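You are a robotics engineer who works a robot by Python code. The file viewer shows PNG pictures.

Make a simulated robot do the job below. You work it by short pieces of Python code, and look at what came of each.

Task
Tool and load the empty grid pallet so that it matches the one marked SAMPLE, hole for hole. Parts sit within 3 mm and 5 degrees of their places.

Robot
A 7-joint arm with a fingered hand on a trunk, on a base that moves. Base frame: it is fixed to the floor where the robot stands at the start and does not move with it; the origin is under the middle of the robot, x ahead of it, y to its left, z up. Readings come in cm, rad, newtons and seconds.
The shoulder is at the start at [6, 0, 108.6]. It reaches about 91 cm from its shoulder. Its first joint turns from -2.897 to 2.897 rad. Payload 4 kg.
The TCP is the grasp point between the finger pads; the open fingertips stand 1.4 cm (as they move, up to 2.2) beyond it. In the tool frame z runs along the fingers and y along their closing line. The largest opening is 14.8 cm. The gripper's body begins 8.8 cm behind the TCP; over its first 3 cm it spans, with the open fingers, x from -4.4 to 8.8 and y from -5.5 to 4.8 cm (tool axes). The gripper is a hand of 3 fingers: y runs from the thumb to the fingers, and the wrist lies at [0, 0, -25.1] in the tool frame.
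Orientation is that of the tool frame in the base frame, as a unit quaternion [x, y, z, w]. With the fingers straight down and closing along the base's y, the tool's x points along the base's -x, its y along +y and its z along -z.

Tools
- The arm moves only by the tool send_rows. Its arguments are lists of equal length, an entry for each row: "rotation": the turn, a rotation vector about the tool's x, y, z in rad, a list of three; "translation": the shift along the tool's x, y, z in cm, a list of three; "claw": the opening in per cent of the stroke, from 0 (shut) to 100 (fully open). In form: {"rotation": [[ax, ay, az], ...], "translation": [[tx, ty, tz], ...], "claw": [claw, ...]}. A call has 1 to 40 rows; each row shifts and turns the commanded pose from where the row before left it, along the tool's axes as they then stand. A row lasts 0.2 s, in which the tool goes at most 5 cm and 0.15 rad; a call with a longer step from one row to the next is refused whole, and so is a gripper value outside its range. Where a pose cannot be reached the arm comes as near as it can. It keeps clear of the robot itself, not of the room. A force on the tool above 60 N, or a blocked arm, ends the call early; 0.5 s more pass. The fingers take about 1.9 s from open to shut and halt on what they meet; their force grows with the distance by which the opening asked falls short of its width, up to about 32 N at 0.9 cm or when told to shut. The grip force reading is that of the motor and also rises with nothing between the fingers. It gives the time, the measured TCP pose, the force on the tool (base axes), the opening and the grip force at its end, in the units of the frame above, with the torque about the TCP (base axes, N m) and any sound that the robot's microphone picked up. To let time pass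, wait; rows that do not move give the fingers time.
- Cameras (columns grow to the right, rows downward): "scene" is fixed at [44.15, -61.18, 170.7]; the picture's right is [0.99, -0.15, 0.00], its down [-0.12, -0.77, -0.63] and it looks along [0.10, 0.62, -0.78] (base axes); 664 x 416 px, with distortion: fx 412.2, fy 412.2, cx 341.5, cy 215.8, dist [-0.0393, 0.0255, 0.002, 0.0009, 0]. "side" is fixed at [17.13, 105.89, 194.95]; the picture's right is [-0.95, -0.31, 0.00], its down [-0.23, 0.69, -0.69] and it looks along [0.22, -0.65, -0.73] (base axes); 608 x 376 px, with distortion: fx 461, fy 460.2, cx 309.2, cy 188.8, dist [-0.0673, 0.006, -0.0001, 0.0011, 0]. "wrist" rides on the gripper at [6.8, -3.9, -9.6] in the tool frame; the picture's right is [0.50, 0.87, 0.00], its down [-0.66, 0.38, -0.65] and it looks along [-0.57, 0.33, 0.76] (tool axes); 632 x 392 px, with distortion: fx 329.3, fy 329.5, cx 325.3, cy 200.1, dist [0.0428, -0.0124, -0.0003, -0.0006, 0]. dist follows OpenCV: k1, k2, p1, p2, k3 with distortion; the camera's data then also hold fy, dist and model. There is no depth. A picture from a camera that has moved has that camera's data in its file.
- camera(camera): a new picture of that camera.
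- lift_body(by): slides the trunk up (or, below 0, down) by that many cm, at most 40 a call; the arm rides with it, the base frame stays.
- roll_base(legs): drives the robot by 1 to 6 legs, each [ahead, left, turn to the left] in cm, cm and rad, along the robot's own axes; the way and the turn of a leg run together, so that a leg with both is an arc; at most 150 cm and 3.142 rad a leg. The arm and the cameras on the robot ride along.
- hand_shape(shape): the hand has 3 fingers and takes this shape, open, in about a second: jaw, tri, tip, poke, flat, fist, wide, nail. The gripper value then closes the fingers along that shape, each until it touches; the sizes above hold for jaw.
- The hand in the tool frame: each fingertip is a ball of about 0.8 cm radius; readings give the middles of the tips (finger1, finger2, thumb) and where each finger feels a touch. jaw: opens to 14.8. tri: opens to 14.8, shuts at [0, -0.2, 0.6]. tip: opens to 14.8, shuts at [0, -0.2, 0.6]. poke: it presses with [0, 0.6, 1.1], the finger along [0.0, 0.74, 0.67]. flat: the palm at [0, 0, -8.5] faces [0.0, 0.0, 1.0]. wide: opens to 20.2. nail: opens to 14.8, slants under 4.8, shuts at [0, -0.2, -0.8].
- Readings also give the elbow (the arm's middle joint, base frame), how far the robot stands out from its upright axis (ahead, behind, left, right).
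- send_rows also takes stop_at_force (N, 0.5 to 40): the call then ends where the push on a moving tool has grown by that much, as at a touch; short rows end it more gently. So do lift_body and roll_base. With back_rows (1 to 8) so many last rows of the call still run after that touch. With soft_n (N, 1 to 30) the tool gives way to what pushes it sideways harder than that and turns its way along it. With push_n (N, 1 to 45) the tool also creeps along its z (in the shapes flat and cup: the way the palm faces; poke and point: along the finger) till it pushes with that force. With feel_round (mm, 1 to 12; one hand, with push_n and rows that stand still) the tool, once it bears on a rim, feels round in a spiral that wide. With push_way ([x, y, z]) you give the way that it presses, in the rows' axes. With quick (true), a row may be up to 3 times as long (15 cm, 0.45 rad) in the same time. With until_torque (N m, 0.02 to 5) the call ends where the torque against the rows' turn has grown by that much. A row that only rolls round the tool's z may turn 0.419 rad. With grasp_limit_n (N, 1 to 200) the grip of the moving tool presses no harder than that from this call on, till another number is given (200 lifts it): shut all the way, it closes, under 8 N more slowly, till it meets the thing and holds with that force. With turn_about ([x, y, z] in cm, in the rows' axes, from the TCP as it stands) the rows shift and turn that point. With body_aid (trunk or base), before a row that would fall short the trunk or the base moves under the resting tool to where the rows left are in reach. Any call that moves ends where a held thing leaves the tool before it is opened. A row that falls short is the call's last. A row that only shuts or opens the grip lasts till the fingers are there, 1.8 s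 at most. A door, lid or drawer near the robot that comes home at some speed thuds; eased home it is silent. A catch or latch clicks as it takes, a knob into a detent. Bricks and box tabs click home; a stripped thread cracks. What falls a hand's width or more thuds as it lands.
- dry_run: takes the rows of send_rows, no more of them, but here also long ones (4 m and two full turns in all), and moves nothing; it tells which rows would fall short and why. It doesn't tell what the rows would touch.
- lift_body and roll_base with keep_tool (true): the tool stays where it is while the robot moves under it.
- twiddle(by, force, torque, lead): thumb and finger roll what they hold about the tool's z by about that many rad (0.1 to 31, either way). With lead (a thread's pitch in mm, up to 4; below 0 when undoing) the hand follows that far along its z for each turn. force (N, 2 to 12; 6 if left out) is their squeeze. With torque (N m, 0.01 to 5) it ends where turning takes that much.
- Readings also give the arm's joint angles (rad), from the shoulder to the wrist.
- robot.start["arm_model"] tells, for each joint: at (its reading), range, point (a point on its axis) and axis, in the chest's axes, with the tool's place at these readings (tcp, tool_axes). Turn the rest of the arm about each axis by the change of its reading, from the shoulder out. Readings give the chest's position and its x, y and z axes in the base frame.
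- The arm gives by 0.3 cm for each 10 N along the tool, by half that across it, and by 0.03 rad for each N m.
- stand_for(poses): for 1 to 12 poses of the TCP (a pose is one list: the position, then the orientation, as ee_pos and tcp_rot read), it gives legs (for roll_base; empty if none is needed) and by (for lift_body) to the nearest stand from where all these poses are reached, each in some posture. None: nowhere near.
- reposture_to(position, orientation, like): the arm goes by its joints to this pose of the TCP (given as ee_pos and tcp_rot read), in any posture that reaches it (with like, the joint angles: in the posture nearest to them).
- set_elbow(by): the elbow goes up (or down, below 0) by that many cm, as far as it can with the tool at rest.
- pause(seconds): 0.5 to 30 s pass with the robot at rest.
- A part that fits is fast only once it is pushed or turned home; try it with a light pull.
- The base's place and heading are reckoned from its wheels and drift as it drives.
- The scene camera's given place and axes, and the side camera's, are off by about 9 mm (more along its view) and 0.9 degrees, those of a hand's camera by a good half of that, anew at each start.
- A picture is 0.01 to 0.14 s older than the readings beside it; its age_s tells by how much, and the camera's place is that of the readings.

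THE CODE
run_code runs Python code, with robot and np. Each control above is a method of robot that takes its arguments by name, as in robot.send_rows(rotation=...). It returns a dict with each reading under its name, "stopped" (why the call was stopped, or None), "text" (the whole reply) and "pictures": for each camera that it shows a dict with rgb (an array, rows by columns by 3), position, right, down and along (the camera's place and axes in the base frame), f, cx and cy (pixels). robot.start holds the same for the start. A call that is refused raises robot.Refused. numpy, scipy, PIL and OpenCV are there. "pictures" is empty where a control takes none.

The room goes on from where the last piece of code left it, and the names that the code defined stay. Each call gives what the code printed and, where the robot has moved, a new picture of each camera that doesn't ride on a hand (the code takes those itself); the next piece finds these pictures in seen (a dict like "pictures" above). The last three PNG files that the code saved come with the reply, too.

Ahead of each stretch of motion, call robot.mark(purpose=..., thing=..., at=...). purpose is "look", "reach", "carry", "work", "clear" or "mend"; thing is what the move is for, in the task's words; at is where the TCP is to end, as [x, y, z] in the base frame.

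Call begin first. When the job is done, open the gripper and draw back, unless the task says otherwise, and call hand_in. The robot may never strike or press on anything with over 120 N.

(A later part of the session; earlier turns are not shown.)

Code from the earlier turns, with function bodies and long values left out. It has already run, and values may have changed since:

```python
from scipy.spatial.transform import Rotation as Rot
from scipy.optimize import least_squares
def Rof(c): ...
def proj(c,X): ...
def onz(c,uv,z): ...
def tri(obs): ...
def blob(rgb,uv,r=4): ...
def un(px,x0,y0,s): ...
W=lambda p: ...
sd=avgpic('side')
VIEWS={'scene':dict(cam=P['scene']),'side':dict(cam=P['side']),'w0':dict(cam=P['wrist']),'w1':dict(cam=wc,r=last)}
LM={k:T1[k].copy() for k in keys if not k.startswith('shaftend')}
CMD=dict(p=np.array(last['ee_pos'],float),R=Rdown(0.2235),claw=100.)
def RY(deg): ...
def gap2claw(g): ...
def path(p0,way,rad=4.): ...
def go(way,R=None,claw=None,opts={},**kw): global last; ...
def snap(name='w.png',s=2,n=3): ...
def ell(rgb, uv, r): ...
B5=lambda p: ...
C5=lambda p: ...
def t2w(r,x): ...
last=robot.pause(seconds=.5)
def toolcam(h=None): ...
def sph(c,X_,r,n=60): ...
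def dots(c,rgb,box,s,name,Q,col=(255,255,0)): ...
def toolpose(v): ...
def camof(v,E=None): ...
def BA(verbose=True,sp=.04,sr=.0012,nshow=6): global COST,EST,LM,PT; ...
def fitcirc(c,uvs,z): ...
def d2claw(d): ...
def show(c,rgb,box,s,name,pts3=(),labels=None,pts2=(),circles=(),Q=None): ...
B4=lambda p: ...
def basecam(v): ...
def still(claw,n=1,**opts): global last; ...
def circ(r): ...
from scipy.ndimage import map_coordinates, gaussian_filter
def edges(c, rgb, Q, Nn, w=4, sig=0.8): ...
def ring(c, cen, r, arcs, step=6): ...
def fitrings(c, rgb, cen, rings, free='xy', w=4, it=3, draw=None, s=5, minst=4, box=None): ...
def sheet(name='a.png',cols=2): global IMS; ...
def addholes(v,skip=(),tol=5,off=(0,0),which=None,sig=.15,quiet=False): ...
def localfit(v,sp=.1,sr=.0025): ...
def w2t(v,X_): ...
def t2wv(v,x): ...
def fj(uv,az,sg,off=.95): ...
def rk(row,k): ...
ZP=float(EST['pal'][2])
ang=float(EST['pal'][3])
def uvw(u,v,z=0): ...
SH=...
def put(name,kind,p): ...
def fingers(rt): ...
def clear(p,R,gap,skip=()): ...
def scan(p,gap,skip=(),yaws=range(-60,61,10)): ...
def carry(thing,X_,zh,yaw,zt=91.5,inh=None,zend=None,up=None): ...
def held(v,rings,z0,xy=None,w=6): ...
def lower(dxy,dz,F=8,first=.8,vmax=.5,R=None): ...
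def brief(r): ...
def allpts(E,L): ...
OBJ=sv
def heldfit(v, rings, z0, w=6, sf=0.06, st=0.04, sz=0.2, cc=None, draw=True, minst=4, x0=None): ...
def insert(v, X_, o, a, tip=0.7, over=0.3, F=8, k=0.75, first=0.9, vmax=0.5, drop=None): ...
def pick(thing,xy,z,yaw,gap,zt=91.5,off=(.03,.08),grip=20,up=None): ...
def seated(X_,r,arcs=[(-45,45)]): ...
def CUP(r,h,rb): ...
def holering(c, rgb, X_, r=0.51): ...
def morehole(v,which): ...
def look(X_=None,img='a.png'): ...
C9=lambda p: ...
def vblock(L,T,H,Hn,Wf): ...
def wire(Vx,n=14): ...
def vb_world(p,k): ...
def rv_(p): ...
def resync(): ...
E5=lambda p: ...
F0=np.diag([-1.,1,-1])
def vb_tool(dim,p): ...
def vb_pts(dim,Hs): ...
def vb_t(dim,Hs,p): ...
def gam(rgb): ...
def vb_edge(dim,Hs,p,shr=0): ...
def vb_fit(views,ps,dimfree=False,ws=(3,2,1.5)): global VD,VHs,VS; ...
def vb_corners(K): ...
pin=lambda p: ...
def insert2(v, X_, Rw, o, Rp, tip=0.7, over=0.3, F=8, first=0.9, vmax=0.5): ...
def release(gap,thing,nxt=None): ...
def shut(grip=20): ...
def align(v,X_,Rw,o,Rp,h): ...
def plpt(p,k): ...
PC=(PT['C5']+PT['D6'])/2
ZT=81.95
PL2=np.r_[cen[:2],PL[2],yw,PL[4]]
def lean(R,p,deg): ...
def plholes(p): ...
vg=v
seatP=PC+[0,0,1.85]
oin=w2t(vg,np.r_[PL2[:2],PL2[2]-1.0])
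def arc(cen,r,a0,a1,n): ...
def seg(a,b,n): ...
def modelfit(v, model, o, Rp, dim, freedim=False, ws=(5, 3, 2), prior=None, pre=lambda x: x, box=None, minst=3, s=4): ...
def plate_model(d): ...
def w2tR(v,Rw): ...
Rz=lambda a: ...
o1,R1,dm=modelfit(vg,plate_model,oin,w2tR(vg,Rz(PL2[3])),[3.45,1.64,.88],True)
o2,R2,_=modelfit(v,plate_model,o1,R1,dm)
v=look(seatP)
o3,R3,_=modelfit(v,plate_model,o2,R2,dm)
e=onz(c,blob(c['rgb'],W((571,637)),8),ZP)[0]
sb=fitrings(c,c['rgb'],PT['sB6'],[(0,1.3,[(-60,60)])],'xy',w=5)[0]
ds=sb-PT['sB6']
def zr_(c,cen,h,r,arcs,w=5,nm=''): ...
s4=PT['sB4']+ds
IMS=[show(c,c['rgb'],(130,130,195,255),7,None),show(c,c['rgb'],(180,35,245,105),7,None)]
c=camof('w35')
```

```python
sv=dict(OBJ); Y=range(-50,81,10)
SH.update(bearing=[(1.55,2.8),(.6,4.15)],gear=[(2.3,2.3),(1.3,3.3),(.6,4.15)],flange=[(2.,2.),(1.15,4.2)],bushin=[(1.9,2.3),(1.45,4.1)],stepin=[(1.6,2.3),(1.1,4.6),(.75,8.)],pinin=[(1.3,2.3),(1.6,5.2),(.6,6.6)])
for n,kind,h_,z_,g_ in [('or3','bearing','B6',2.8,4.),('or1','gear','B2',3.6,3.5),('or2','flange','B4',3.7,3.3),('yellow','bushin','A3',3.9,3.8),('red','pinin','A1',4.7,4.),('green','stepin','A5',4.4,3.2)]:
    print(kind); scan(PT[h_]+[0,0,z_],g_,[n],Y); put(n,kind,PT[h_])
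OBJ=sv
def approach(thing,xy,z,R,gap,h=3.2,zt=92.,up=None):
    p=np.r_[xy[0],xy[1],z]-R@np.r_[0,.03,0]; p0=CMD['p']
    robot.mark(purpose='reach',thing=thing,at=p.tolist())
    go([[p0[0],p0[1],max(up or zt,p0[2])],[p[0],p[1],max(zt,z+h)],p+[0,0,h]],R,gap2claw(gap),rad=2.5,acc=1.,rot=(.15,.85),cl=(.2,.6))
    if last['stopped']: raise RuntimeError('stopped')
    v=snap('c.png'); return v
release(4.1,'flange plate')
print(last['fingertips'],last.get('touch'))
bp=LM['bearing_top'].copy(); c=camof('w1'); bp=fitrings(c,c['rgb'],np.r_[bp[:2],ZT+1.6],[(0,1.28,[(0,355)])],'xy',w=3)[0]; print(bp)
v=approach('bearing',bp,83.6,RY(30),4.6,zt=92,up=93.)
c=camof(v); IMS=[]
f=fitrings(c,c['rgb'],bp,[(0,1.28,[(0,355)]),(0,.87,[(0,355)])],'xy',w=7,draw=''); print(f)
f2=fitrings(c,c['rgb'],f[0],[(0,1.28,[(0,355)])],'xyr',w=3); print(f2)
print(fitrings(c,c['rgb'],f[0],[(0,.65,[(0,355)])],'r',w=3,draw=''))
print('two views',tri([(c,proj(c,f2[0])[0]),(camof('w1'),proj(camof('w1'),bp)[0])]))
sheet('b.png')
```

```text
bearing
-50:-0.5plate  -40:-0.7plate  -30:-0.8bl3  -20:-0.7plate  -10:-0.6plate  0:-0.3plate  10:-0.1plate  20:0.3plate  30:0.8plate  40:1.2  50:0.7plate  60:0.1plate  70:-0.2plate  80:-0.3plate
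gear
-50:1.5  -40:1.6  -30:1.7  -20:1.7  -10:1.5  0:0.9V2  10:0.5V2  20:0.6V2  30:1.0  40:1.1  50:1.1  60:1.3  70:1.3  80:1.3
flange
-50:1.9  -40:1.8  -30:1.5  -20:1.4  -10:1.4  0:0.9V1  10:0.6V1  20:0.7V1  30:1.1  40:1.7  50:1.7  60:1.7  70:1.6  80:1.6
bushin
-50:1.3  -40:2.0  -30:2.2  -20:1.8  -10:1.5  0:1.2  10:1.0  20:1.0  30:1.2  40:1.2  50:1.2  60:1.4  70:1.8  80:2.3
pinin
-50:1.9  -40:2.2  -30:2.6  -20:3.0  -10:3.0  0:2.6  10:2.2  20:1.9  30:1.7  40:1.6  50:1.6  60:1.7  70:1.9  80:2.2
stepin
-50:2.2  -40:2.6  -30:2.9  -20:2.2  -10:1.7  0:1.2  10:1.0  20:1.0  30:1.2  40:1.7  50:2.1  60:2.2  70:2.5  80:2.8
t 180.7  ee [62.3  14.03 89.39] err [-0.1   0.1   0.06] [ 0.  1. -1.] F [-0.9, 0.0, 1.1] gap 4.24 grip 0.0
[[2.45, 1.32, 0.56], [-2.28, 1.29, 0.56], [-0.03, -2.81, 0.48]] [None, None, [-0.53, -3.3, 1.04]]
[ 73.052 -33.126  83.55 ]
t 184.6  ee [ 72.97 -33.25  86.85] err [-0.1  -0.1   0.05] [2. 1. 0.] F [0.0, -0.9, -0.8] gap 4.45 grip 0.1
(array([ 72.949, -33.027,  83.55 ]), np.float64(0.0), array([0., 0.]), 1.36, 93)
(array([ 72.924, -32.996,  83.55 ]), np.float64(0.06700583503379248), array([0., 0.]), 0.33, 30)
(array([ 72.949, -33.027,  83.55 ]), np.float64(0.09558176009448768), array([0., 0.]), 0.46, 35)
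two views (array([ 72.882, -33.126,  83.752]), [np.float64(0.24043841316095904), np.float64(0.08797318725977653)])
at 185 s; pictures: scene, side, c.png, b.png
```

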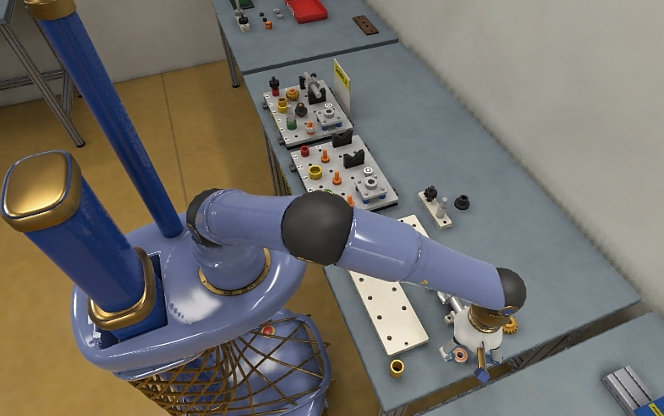

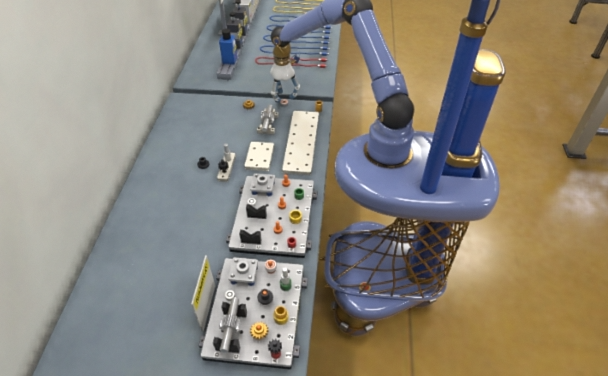

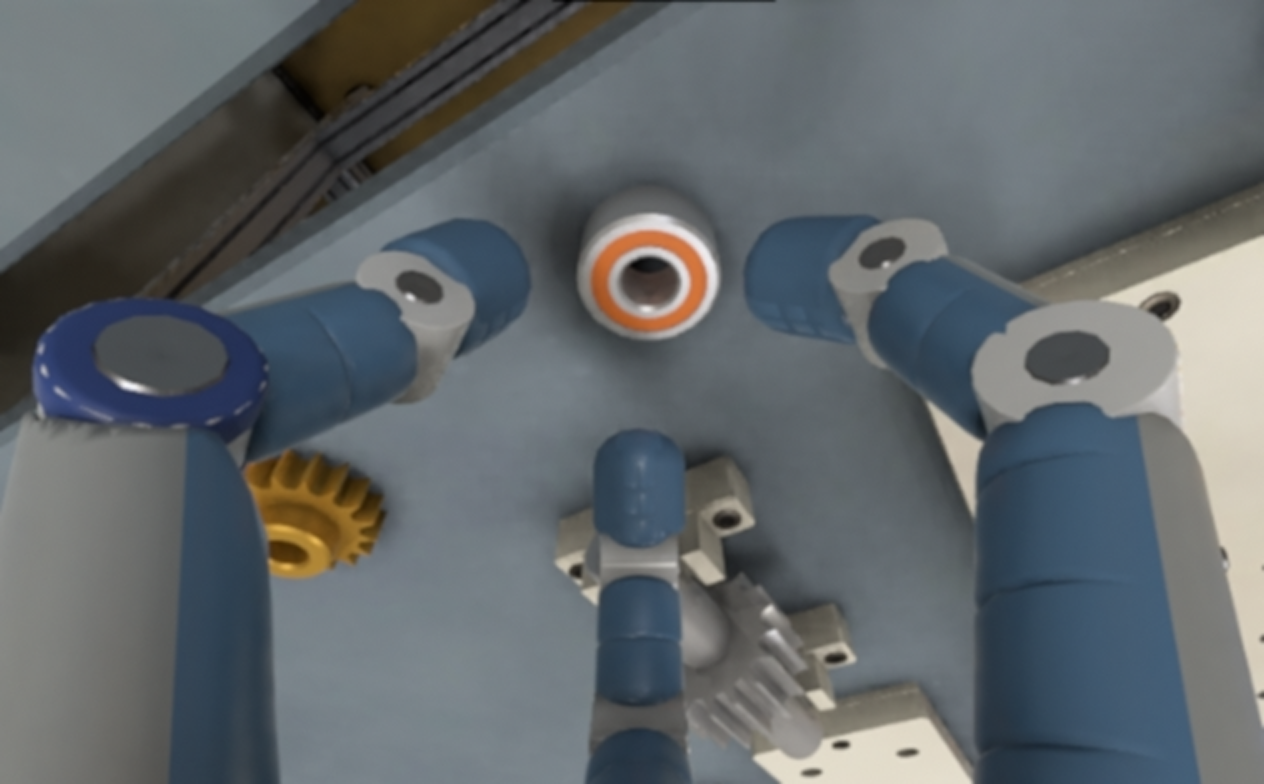

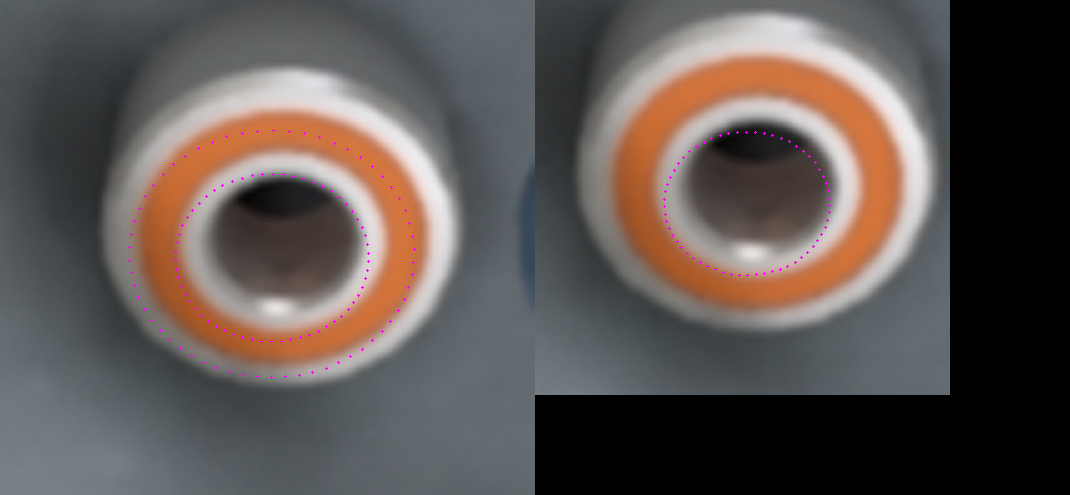

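```python
def orange(rgb):
    g=np.clip((rgb[...,0].astype(float)-rgb[...,2])*1.5,0,255).astype(np.uint8); return np.dstack([g]*3)
x0=onz(c,W((648,281)),ZT+1.6)[0]; IMS=[]
f=fitrings(c,orange(c['rgb']),x0,[(0,1.3,[(0,355)])],'xyr',w=2.5,draw=''); print(f)
f3=fitrings(c,orange(c['rgb']),f[0],[(0,.92,[(0,355)])],'xyr',w=2.5); print(f3)
print('two views',tri([(c,proj(c,f[0])[0]),(camof('w1'),proj(camof('w1'),bp)[0])]))
print('base',fitrings(c,c['rgb'],np.r_[f[0][:2],ZT],[(0,1.55,[(-60,60)])],'z',w=4,draw=''))
RO,RI=1.3+f[1],.92+f3[1]
def descend(v,X_,zt):
    # part axis point X_ onto the tool axis, with X_ ending at tool height zt
    d=w2t(v,X_)-[0,.03,zt]; dw=CMD['R']@d; print('down by',dw)
    go([CMD['p']+[dw[0],dw[1],dw[2]*.4],CMD['p']+dw],acc=.5,vmax=1.,rad=1.)
    if np.linalg.norm(last['ft_force'])>5: raise RuntimeError('contact')
def gentle(d,F=7):
    still(gap2claw(d-.7),grasp_limit_n=F)
    if last['finger_force']<F*.7: still(gap2claw(d-.7))
    cc,rr=circ(last); print('in hand',cc,'r',round(rr,2),last.get('touch'))
    assert abs(last['finger_gap']-d)<.55 and np.linalg.norm(cc[:2])<.4 and last['finger_force']>F*.6
descend(v,f[0],.05)
gentle(3.1)
vg=snap('c.png'); sheet('b.png')
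```

```text
(array([ 72.809, -33.171,  83.55 ]), np.float64(-0.01996673429756437), array([0., 0.]), 0.08, 60)
(array([ 72.803, -33.166,  83.55 ]), np.float64(0.0023840048639207187), array([0., 0.]), 0.06, 60)
two views (array([ 72.829, -33.189,  83.715]), [np.float64(1.8163896676614806), np.float64(0.6637949903886806)])
base (array([ 72.809, -33.171,  82.005]), np.float64(0.0), array([0., 0.]), 0.32, 13)
down by [-0.171  0.138 -3.202]
t 186.1  ee [ 72.84 -33.06  83.6 ] err [-0.06 -0.05  0.  ] [2. 1. 0.] F [-0.3, -0.5, 1.2] gap 4.43 grip 0.1
t 187.4  ee [ 72.86 -33.02  83.62] err [-0.04 -0.01  0.02] [ 3. -1.  0.] F [0.4, -0.3, 1.0] gap 3.24 grip 7.1
in hand [ 0.005 -0.121  0.51 ] r 1.38 [[1.48, 0.82, 0.51], [-1.3, 0.67, 0.53], [0.01, -1.67, 0.49]]
at 187 s; pictures: scene, side, c.png, b.png
```

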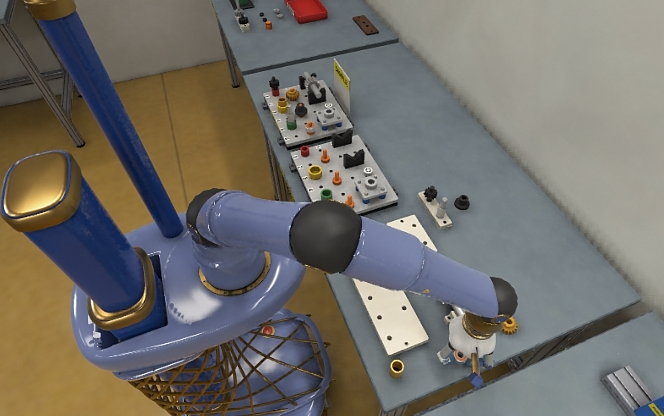

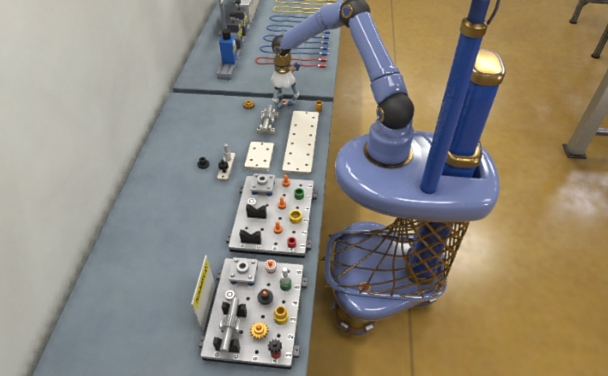

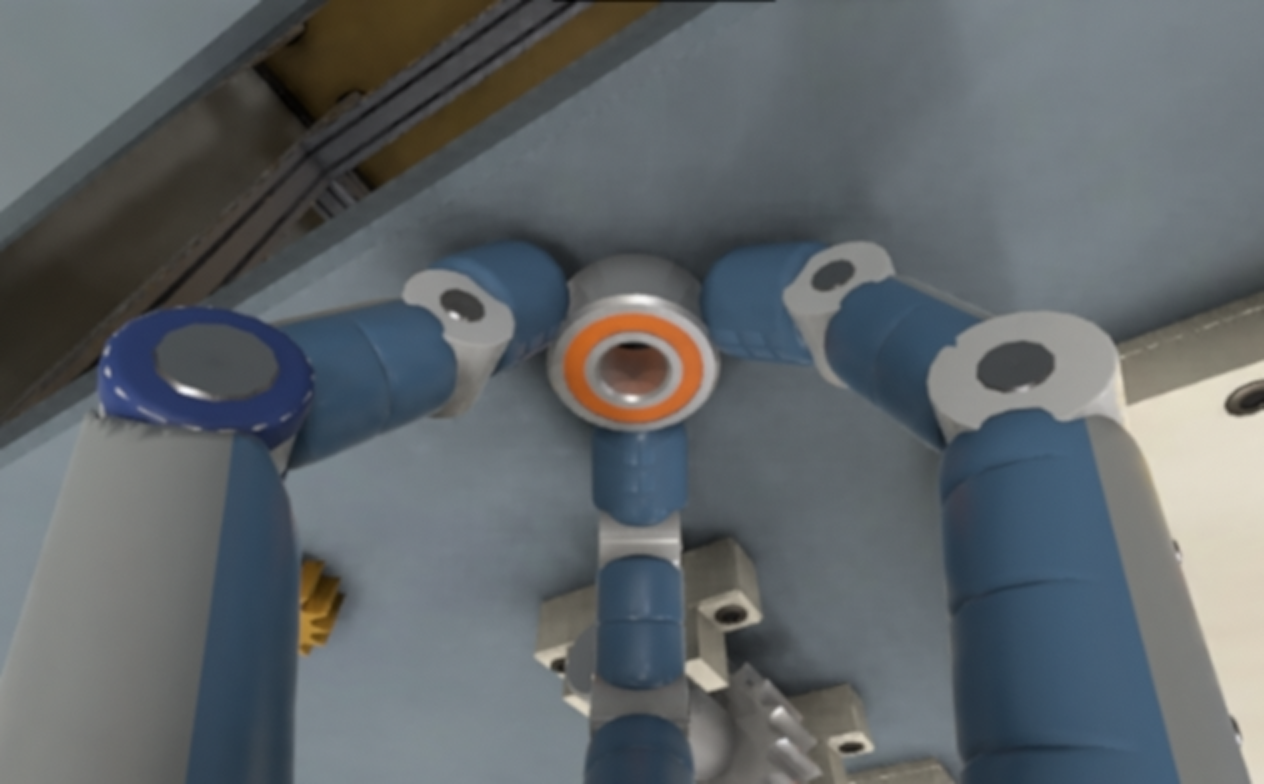

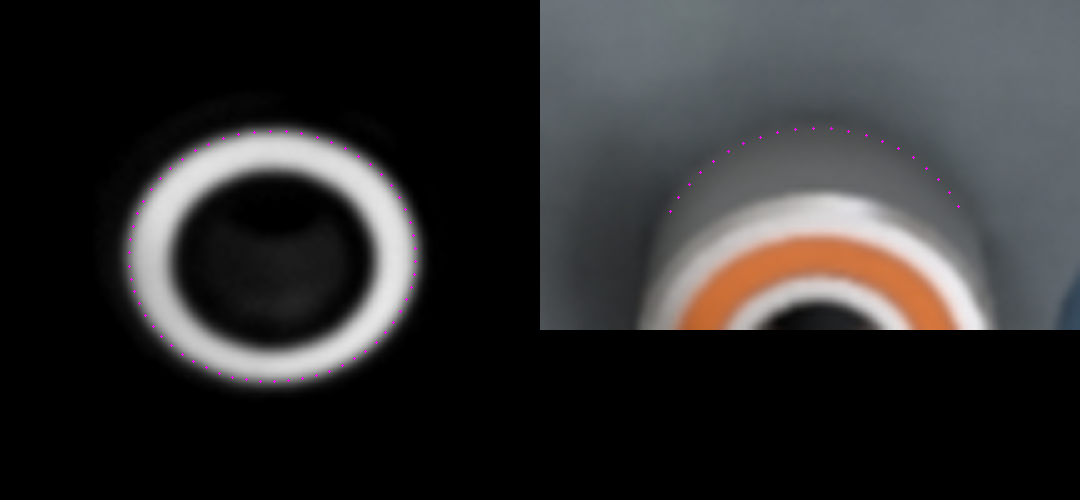

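```python
def heldfit2(v,pre,*a,**k):
    cam=VIEWS[v]['cam']; keep=cam['rgb']; cam['rgb']=pre(keep)
    try: return heldfit(v,*a,**k)
    finally: cam['rgb']=keep
BR=[(-1.6,RO,[(0,355)]),(-1.6,RI,[(0,355)])]
IMS=[]; o,a=heldfit2(vg,orange,BR,1.62,w=4,st=.05)
seat=PT['B6']+[0,0,1.2]
v=carry('bearing onto the peg at B6',seat,91.7,38,zt=92.7,zend=87.6,inh=o)
o,a=heldfit2(v,orange,BR,o[2],w=4,st=.05); sheet('b.png')
```

```text
part [-0.015 -0.074  1.562] tilt deg [ 0.4 -0.1] med px 0.13 144 / 144 fingers [ 0.005 -0.121  0.51 ]
t 191.3  ee [55.76  9.92 91.66] err [-0.06 -0.13 -0.04] [ 4.  2. -2.] F [1.0, -0.1, -0.7] gap 3.25 grip 7.0
local w47 1 [-0.03 -0.02 -0.   -0.17  0.27  0.14] max px 0.0
local w47 3 [-0.03  0.   -0.04 -0.12  0.17  1.38] max px 0.26
w47 target in tool [-0.164 -0.026  5.634]
part [-0.003 -0.08   1.547] tilt deg [1.2 0.4] med px 0.15 144 / 144 fingers [ 0.005 -0.121  0.51 ]
at 191 s; pictures: scene, side, a.png, b.png
```

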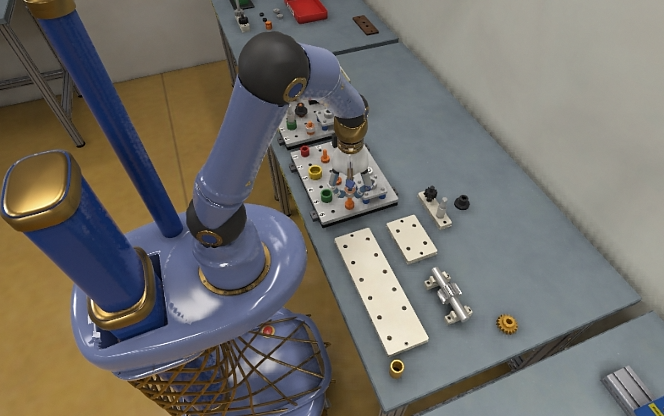

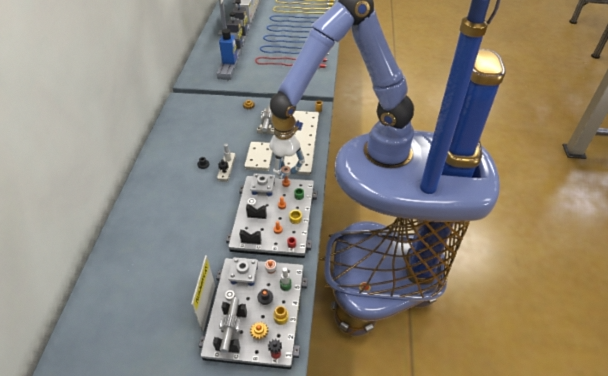

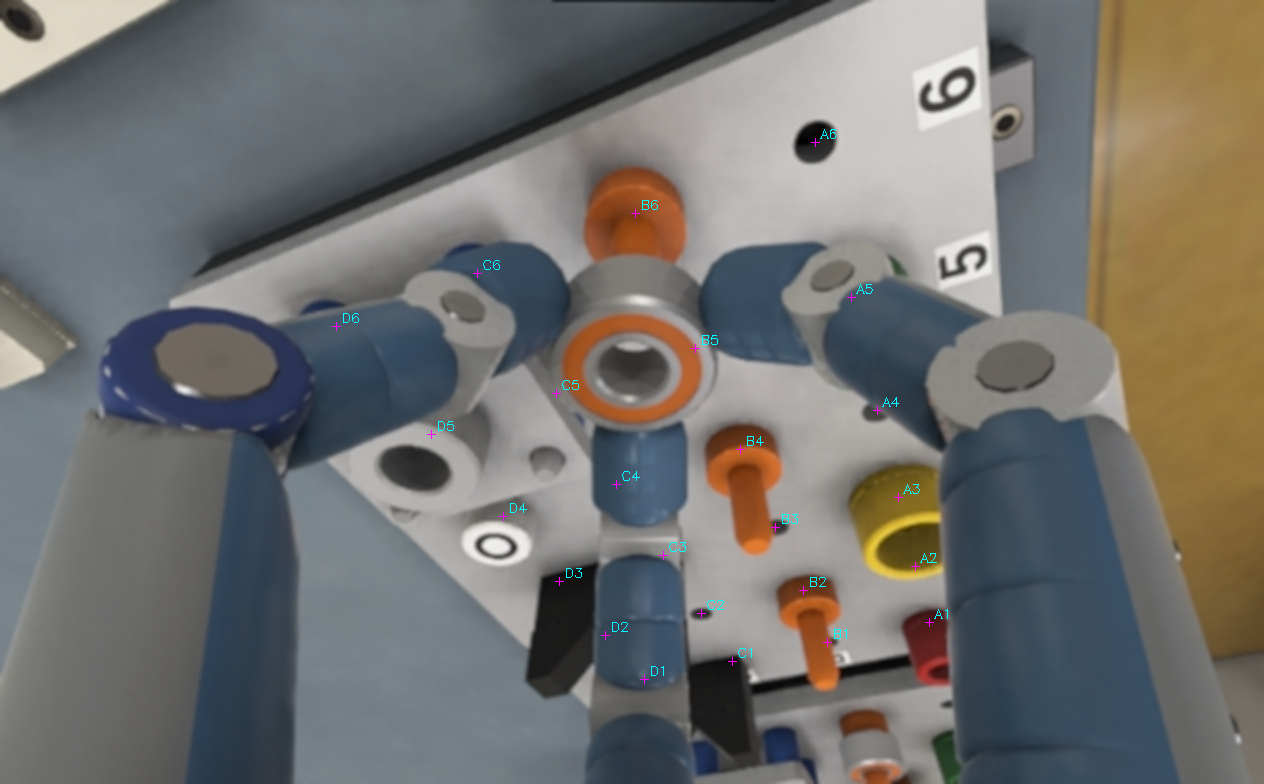

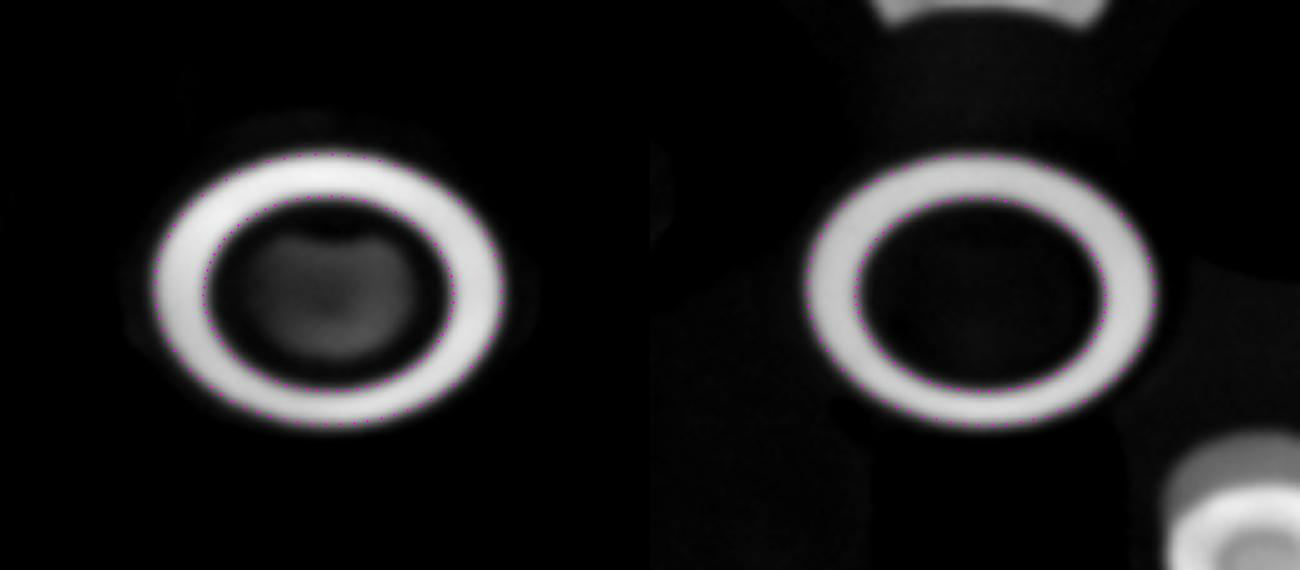

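```python
s_=insert(v,seat,o,a,tip=0,F=5,first=.7,over=.25,vmax=.45)
v=look(seat); o3,a3=heldfit2(v,orange,BR[:1],o[2],w=3,st=.05); print('above seat',t2wv(v,o3)-seat); IMS=[]
# the gear, seen from the bearing's hover
c=camof('w45'); c1=camof('w1')
print(tri([(c,W((288,551))),(c1,un((174,742),130,130,7))]),LM['gear_top'])
```

```text
side [-0.14  0.08  0.  ] turn deg [ 0.5 -0.9 -0. ] expect 4.09
t 193.9  ee [55.82 10.19 87.63] err [-0.03 -0.01  0.27] [-0.  2. -0.] F [-0.6, -0.7, 3.1] gap 3.25 grip 7.1
went 4.03 short by 0.06 torque [0.0, -0.01, 0.0]
local w48 1 [-0.02 -0.05 -0.02 -0.45  0.14  0.19] max px 0.0
local w48 4 [-0.04  0.01 -0.1  -1.15  0.13  1.33] max px 0.24
w48 target in tool [ 0.028 -0.124  1.487]
part [ 0.026 -0.092  1.476] tilt deg [1.1 0.1] med px 0.15 62 / 72 fingers [ 0.032 -0.108  0.503]
above seat [-0.024  0.022  0.011]
(array([ 85.807, -27.762,  84.099]), [np.float64(0.3342435666639265), np.float64(0.12489904707528728)]) [ 85.805 -27.688  84.034]
at 194 s; pictures: scene, side, a.png
```

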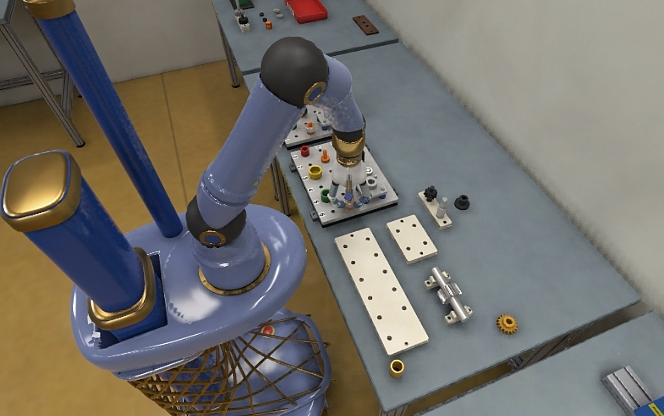

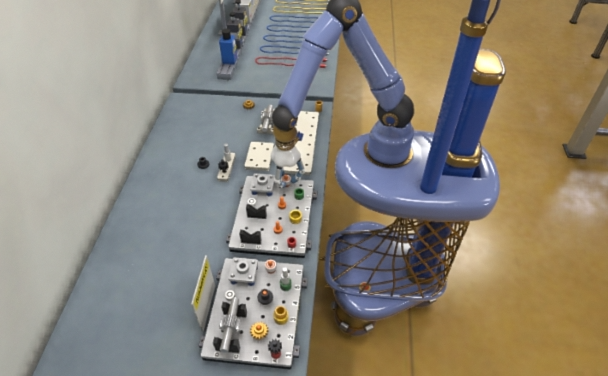

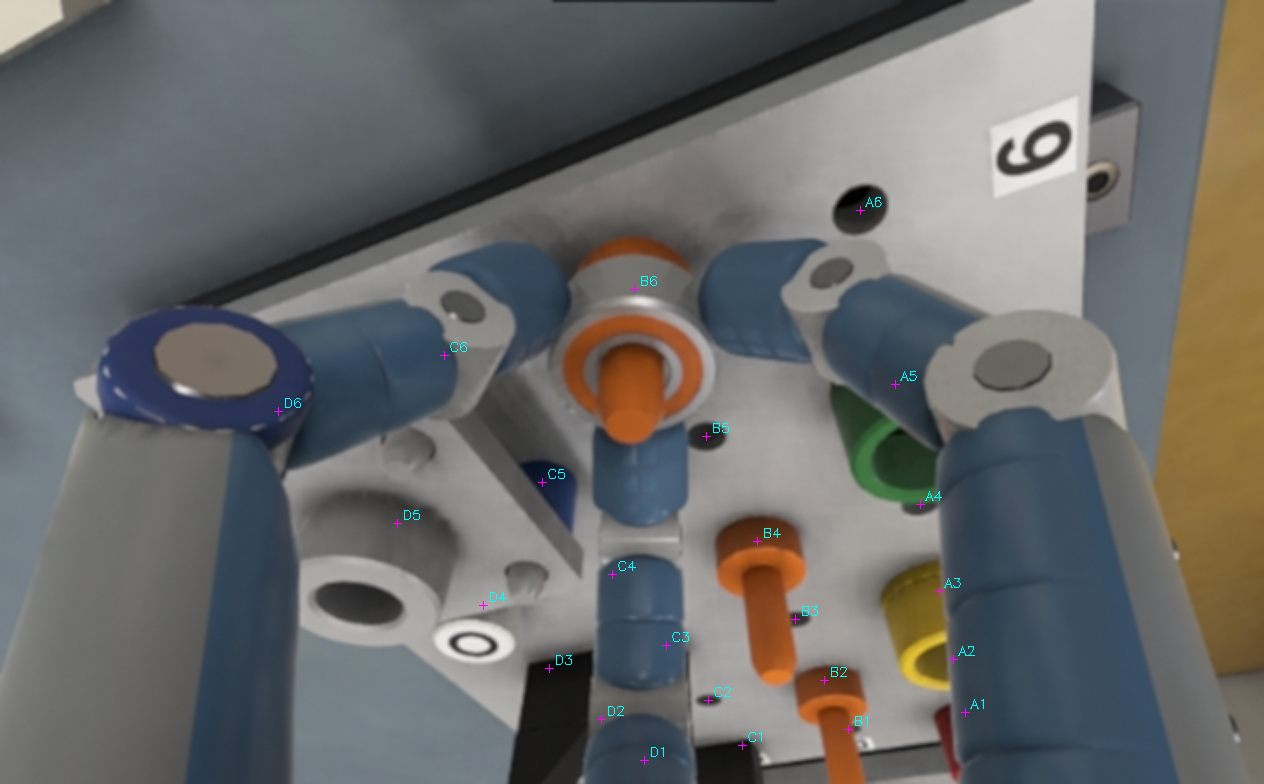

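```python
put('or3','bearing',PT['B6'])
gp=np.array([85.81,-27.76,ZT]); c=camof('w45')
IMS=[show(c,c['rgb'],(110,215,205,300),9,None,circles=[(gp,2.35),(gp+[0,0,1.2],2.35),(gp+[0,0,1.2],1.3),(gp+[0,0,2.15],1.3)])]
IMS.append(show(c1,c1['rgb'],(135,210,180,250),18,None,circles=[(gp,2.35),(gp+[0,0,1.2],2.35),(gp+[0,0,2.15],1.3)]))
sheet('a.png')
show(c,c['rgb'],(110,215,205,300),9,'b.png');
```

```text
at 194 s; pictures: a.png, b.png
```

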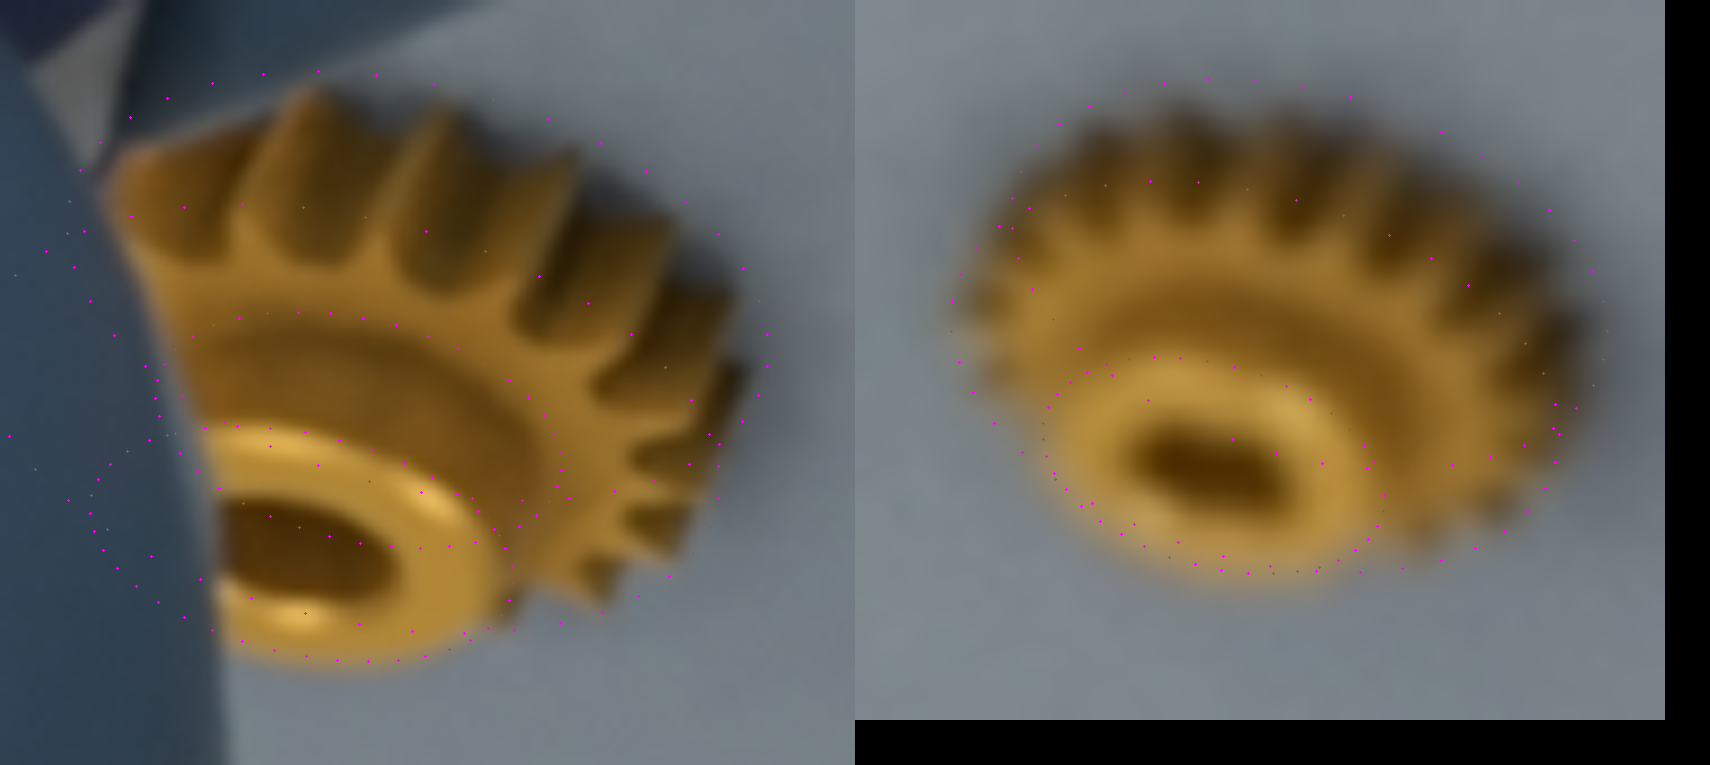

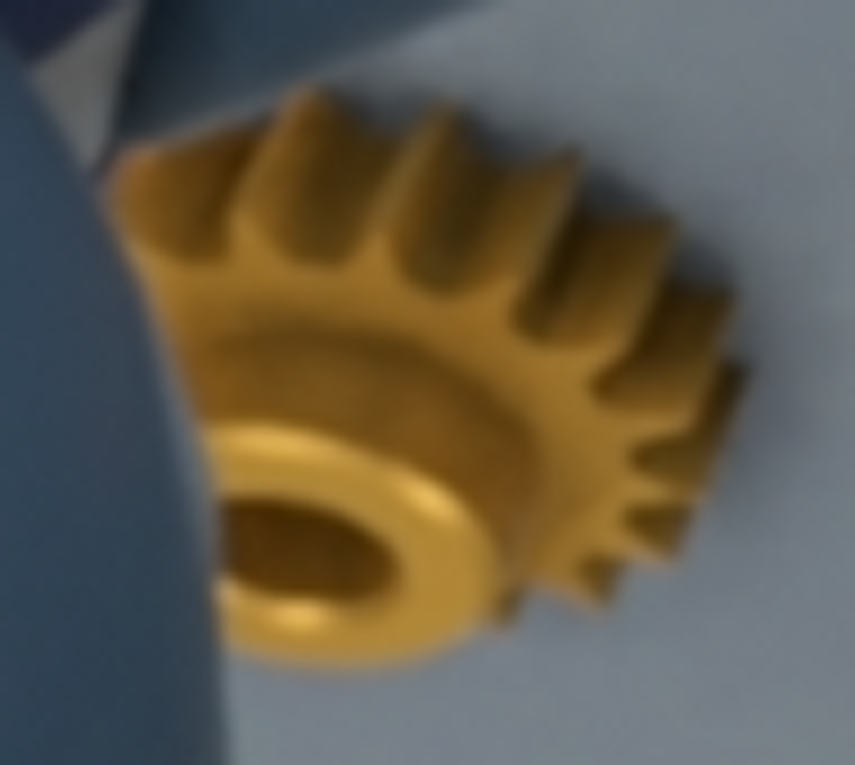

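```python
scan(PT['B2']+[0,0,2.65],5.3,['or1'],range(-60,81,10))
print(clear(gp+[0,0,1.5],RY(0),5.8),clear(gp+[0,0,1.5],RY(-30),5.8),clear(gp+[0,0,1.5],RY(45),5.8))
print(clear(CMD['p'],CMD['R'],4.2,['or3']))
```

```text
-60:0.3V1  -50:0.3yellow  -40:0.3yellow  -30:0.6yellow  -20:0.5red  -10:0.5red  0:0.3V2  10:-0.3V2  20:-0.2V2  30:0.6V2  40:0.2V1  50:0.1V1  60:0.3yellow  70:0.1yellow  80:0.1yellow
(1.17, 'shaft') (3.25, 'shaft') (3.58, 'shaft')
(1.18, 'plate')
at 194 s; pictures: none, as the robot has not moved
```

```python
scan(PT['B2']+[0,0,2.65],5.2,['or1'],range(24,40,2))
release(4.2,'bearing at B6')
v=approach('brass gear',gp,83.45,RY(31),5.9,zt=92,up=92.3,h=3.6)
c=camof(v); IMS=[]
show(c,c['rgb'],(240,60,410,220),6,'b.png',circles=[(gp+[0,0,2.22],1.28),(gp+[0,0,1.2],2.25),(gp,2.25),(gp+[0,0,2.15],.66)]);
print(last['fingertips'],last['joint angles'])
```

```text
24:0.1V2  26:0.3V2  28:0.4V2  30:0.6V2  32:0.6V1  34:0.5V1  36:0.4V1  38:0.3V1
t 196.2  ee [55.81 10.2  87.64] err [-0.04 -0.    0.28] [ 2.  1. -0.] F [-0.6, 0.0, -0.2] gap 4.03 grip 0.0
t 200.2  ee [ 85.64 -27.87  87.05] err [-0.19 -0.09  0.  ] [-2. -1. -2.] F [-0.8, 0.1, 0.0] gap 5.65 grip 0.0
[[3.24, 1.75, 0.58], [-3.17, 1.84, 0.63], [0.0, -3.72, 0.49]] [0.798, 1.126, 0.604, 0.948, -0.579, 1.21, -2.395]
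at 200 s; pictures: scene, side, c.png, b.png
```

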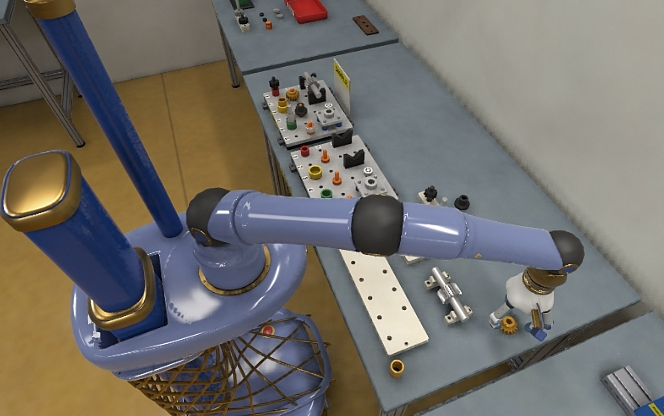

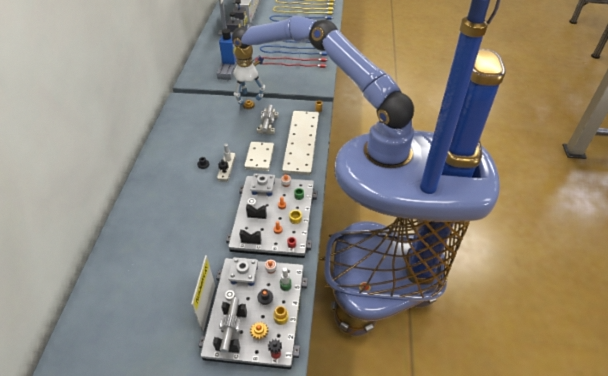

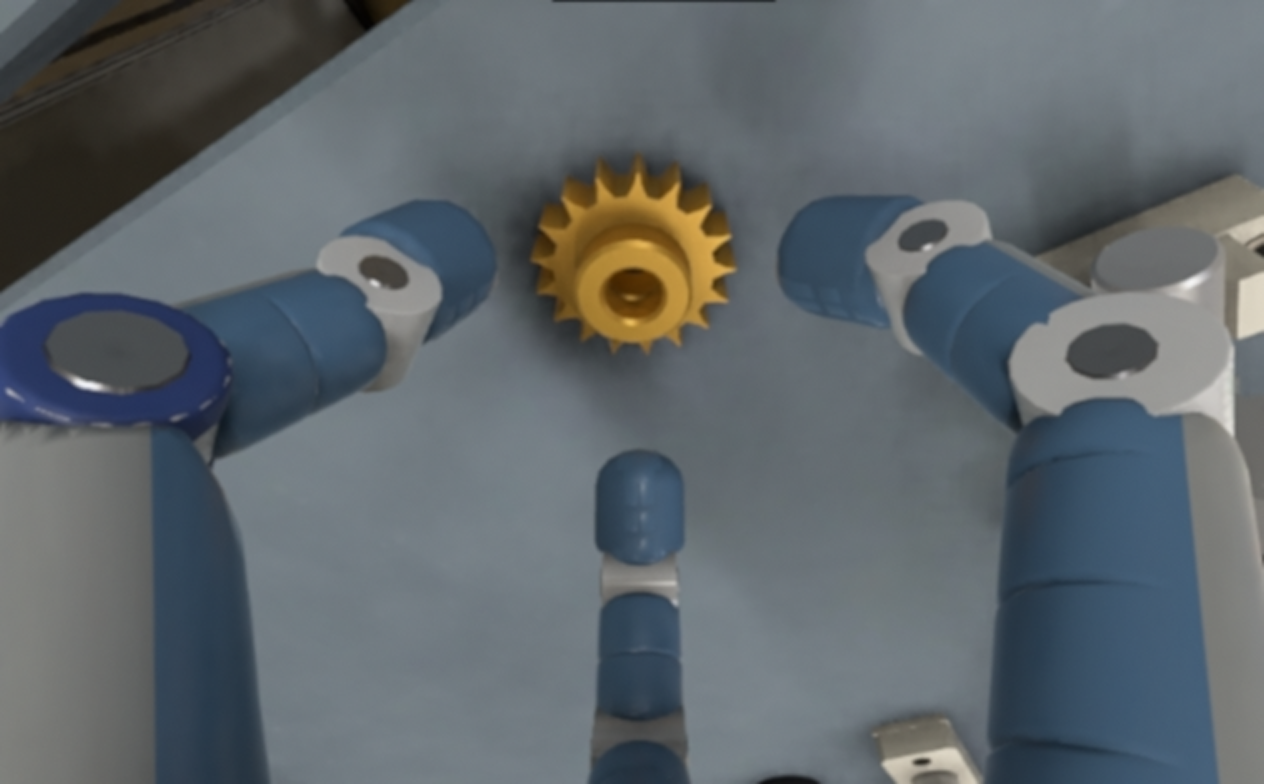

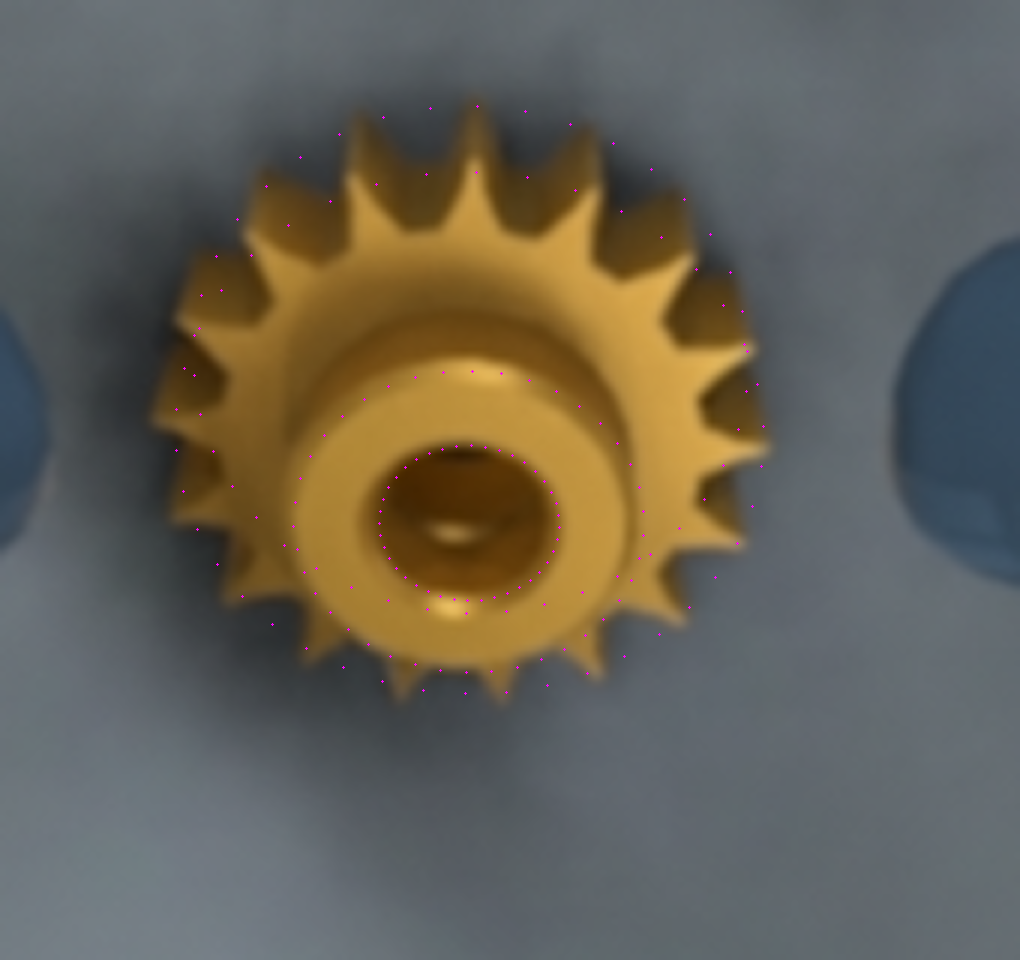

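```python
G6=lambda p:un(p,240,60,6)
tips=[(476,155),(599,185),(696,252),(760,351),(775,449),(748,546),(689,626),(603,683),(502,706),(402,704),(306,666),(222,604),(169,521),(150,419),(175,319),(243,234),(350,172)]
gc,gr=fitcirc(c,G6(tips),ZT+1.2); Q=onz(c,G6(tips),ZT+1.2)[:,:2]-gc
ph=np.angle(np.exp(1j*17*np.arctan2(Q[:,1],Q[:,0])).mean())/17; print(gc,gr,np.degrees(ph-ang)%(360/17))
IMS=[]
print(fitrings(c,c['rgb'],np.r_[gc,ZT+2.2],[(0,1.3,[(90,270)])],'zr',w=3,draw=''),fitrings(c,c['rgb'],np.r_[gc,ZT+2.15],[(0,.68,[(-70,70)])],'r',w=3,draw=''))
def phase(c,rgb,cen,r0,r1,ns,feat):
    t=np.linspace(0,2*np.pi,360,endpoint=False); im=feat(rgb.astype(float))
    val=np.mean([map_coordinates(im,proj(c,cen+r*np.c_[np.cos(t),np.sin(t),0*t]).T[::-1],order=3) for r in np.linspace(r0,r1,4)],0); val-=val.mean()
    for n in ns:
        z=(val*np.exp(1j*n*t)).mean(); print(n,round(abs(z),1),round(np.degrees(np.angle(z)/n-ang)%(360/n),1),end=' | ')
    print()
ft=lambda x:x[...,0]-x[...,2]
phase(c,c['rgb'],np.r_[gc,ZT+1.2],1.95,2.2,[16,17,18],ft)
cd=camof('side'); sB2=PT['sB2']+ds*.5
phase(cd,sd['rgb'],sB2+[0,0,2.4],1.95,2.25,[16,17,18],ft)
phase(cd,sd['rgb'],sB2+[0,0,2.4],1.95,2.25,[16,17,18],lambda x:x[...,0])
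IMS.append(show(cd,sd['rgb'],(245,317,273,345),22,None,circles=[(sB2+[0,0,2.4],2.35)]))
c23=camof('w23'); IMS.append(show(c23,c23['rgb'],(200,360,275,392),9,None,circles=[(sB2+[0,0,1.2],2.35),(sB2+[0,0,2.4],2.35)]))
sheet('b.png')
```

```text
[ 85.859 -27.752] 2.3892410985285664 4.927427289529788
(array([ 85.859, -27.752,  84.096]), np.float64(-0.03533881751242376), array([0., 0.]), 0.22, 25) (array([ 85.859, -27.752,  84.1  ]), np.float64(0.021447135703927075), array([0., 0.]), 0.12, 24)
16 6.4 21.8 | 17 14.8 5.1 | 18 3.6 16.9 | 
16 0.1 19.5 | 17 0.4 15.7 | 18 0.0 2.7 | 
16 6.0 10.9 | 17 7.3 16.1 | 18 0.5 3.3 |
at 200 s; pictures: b.png
```

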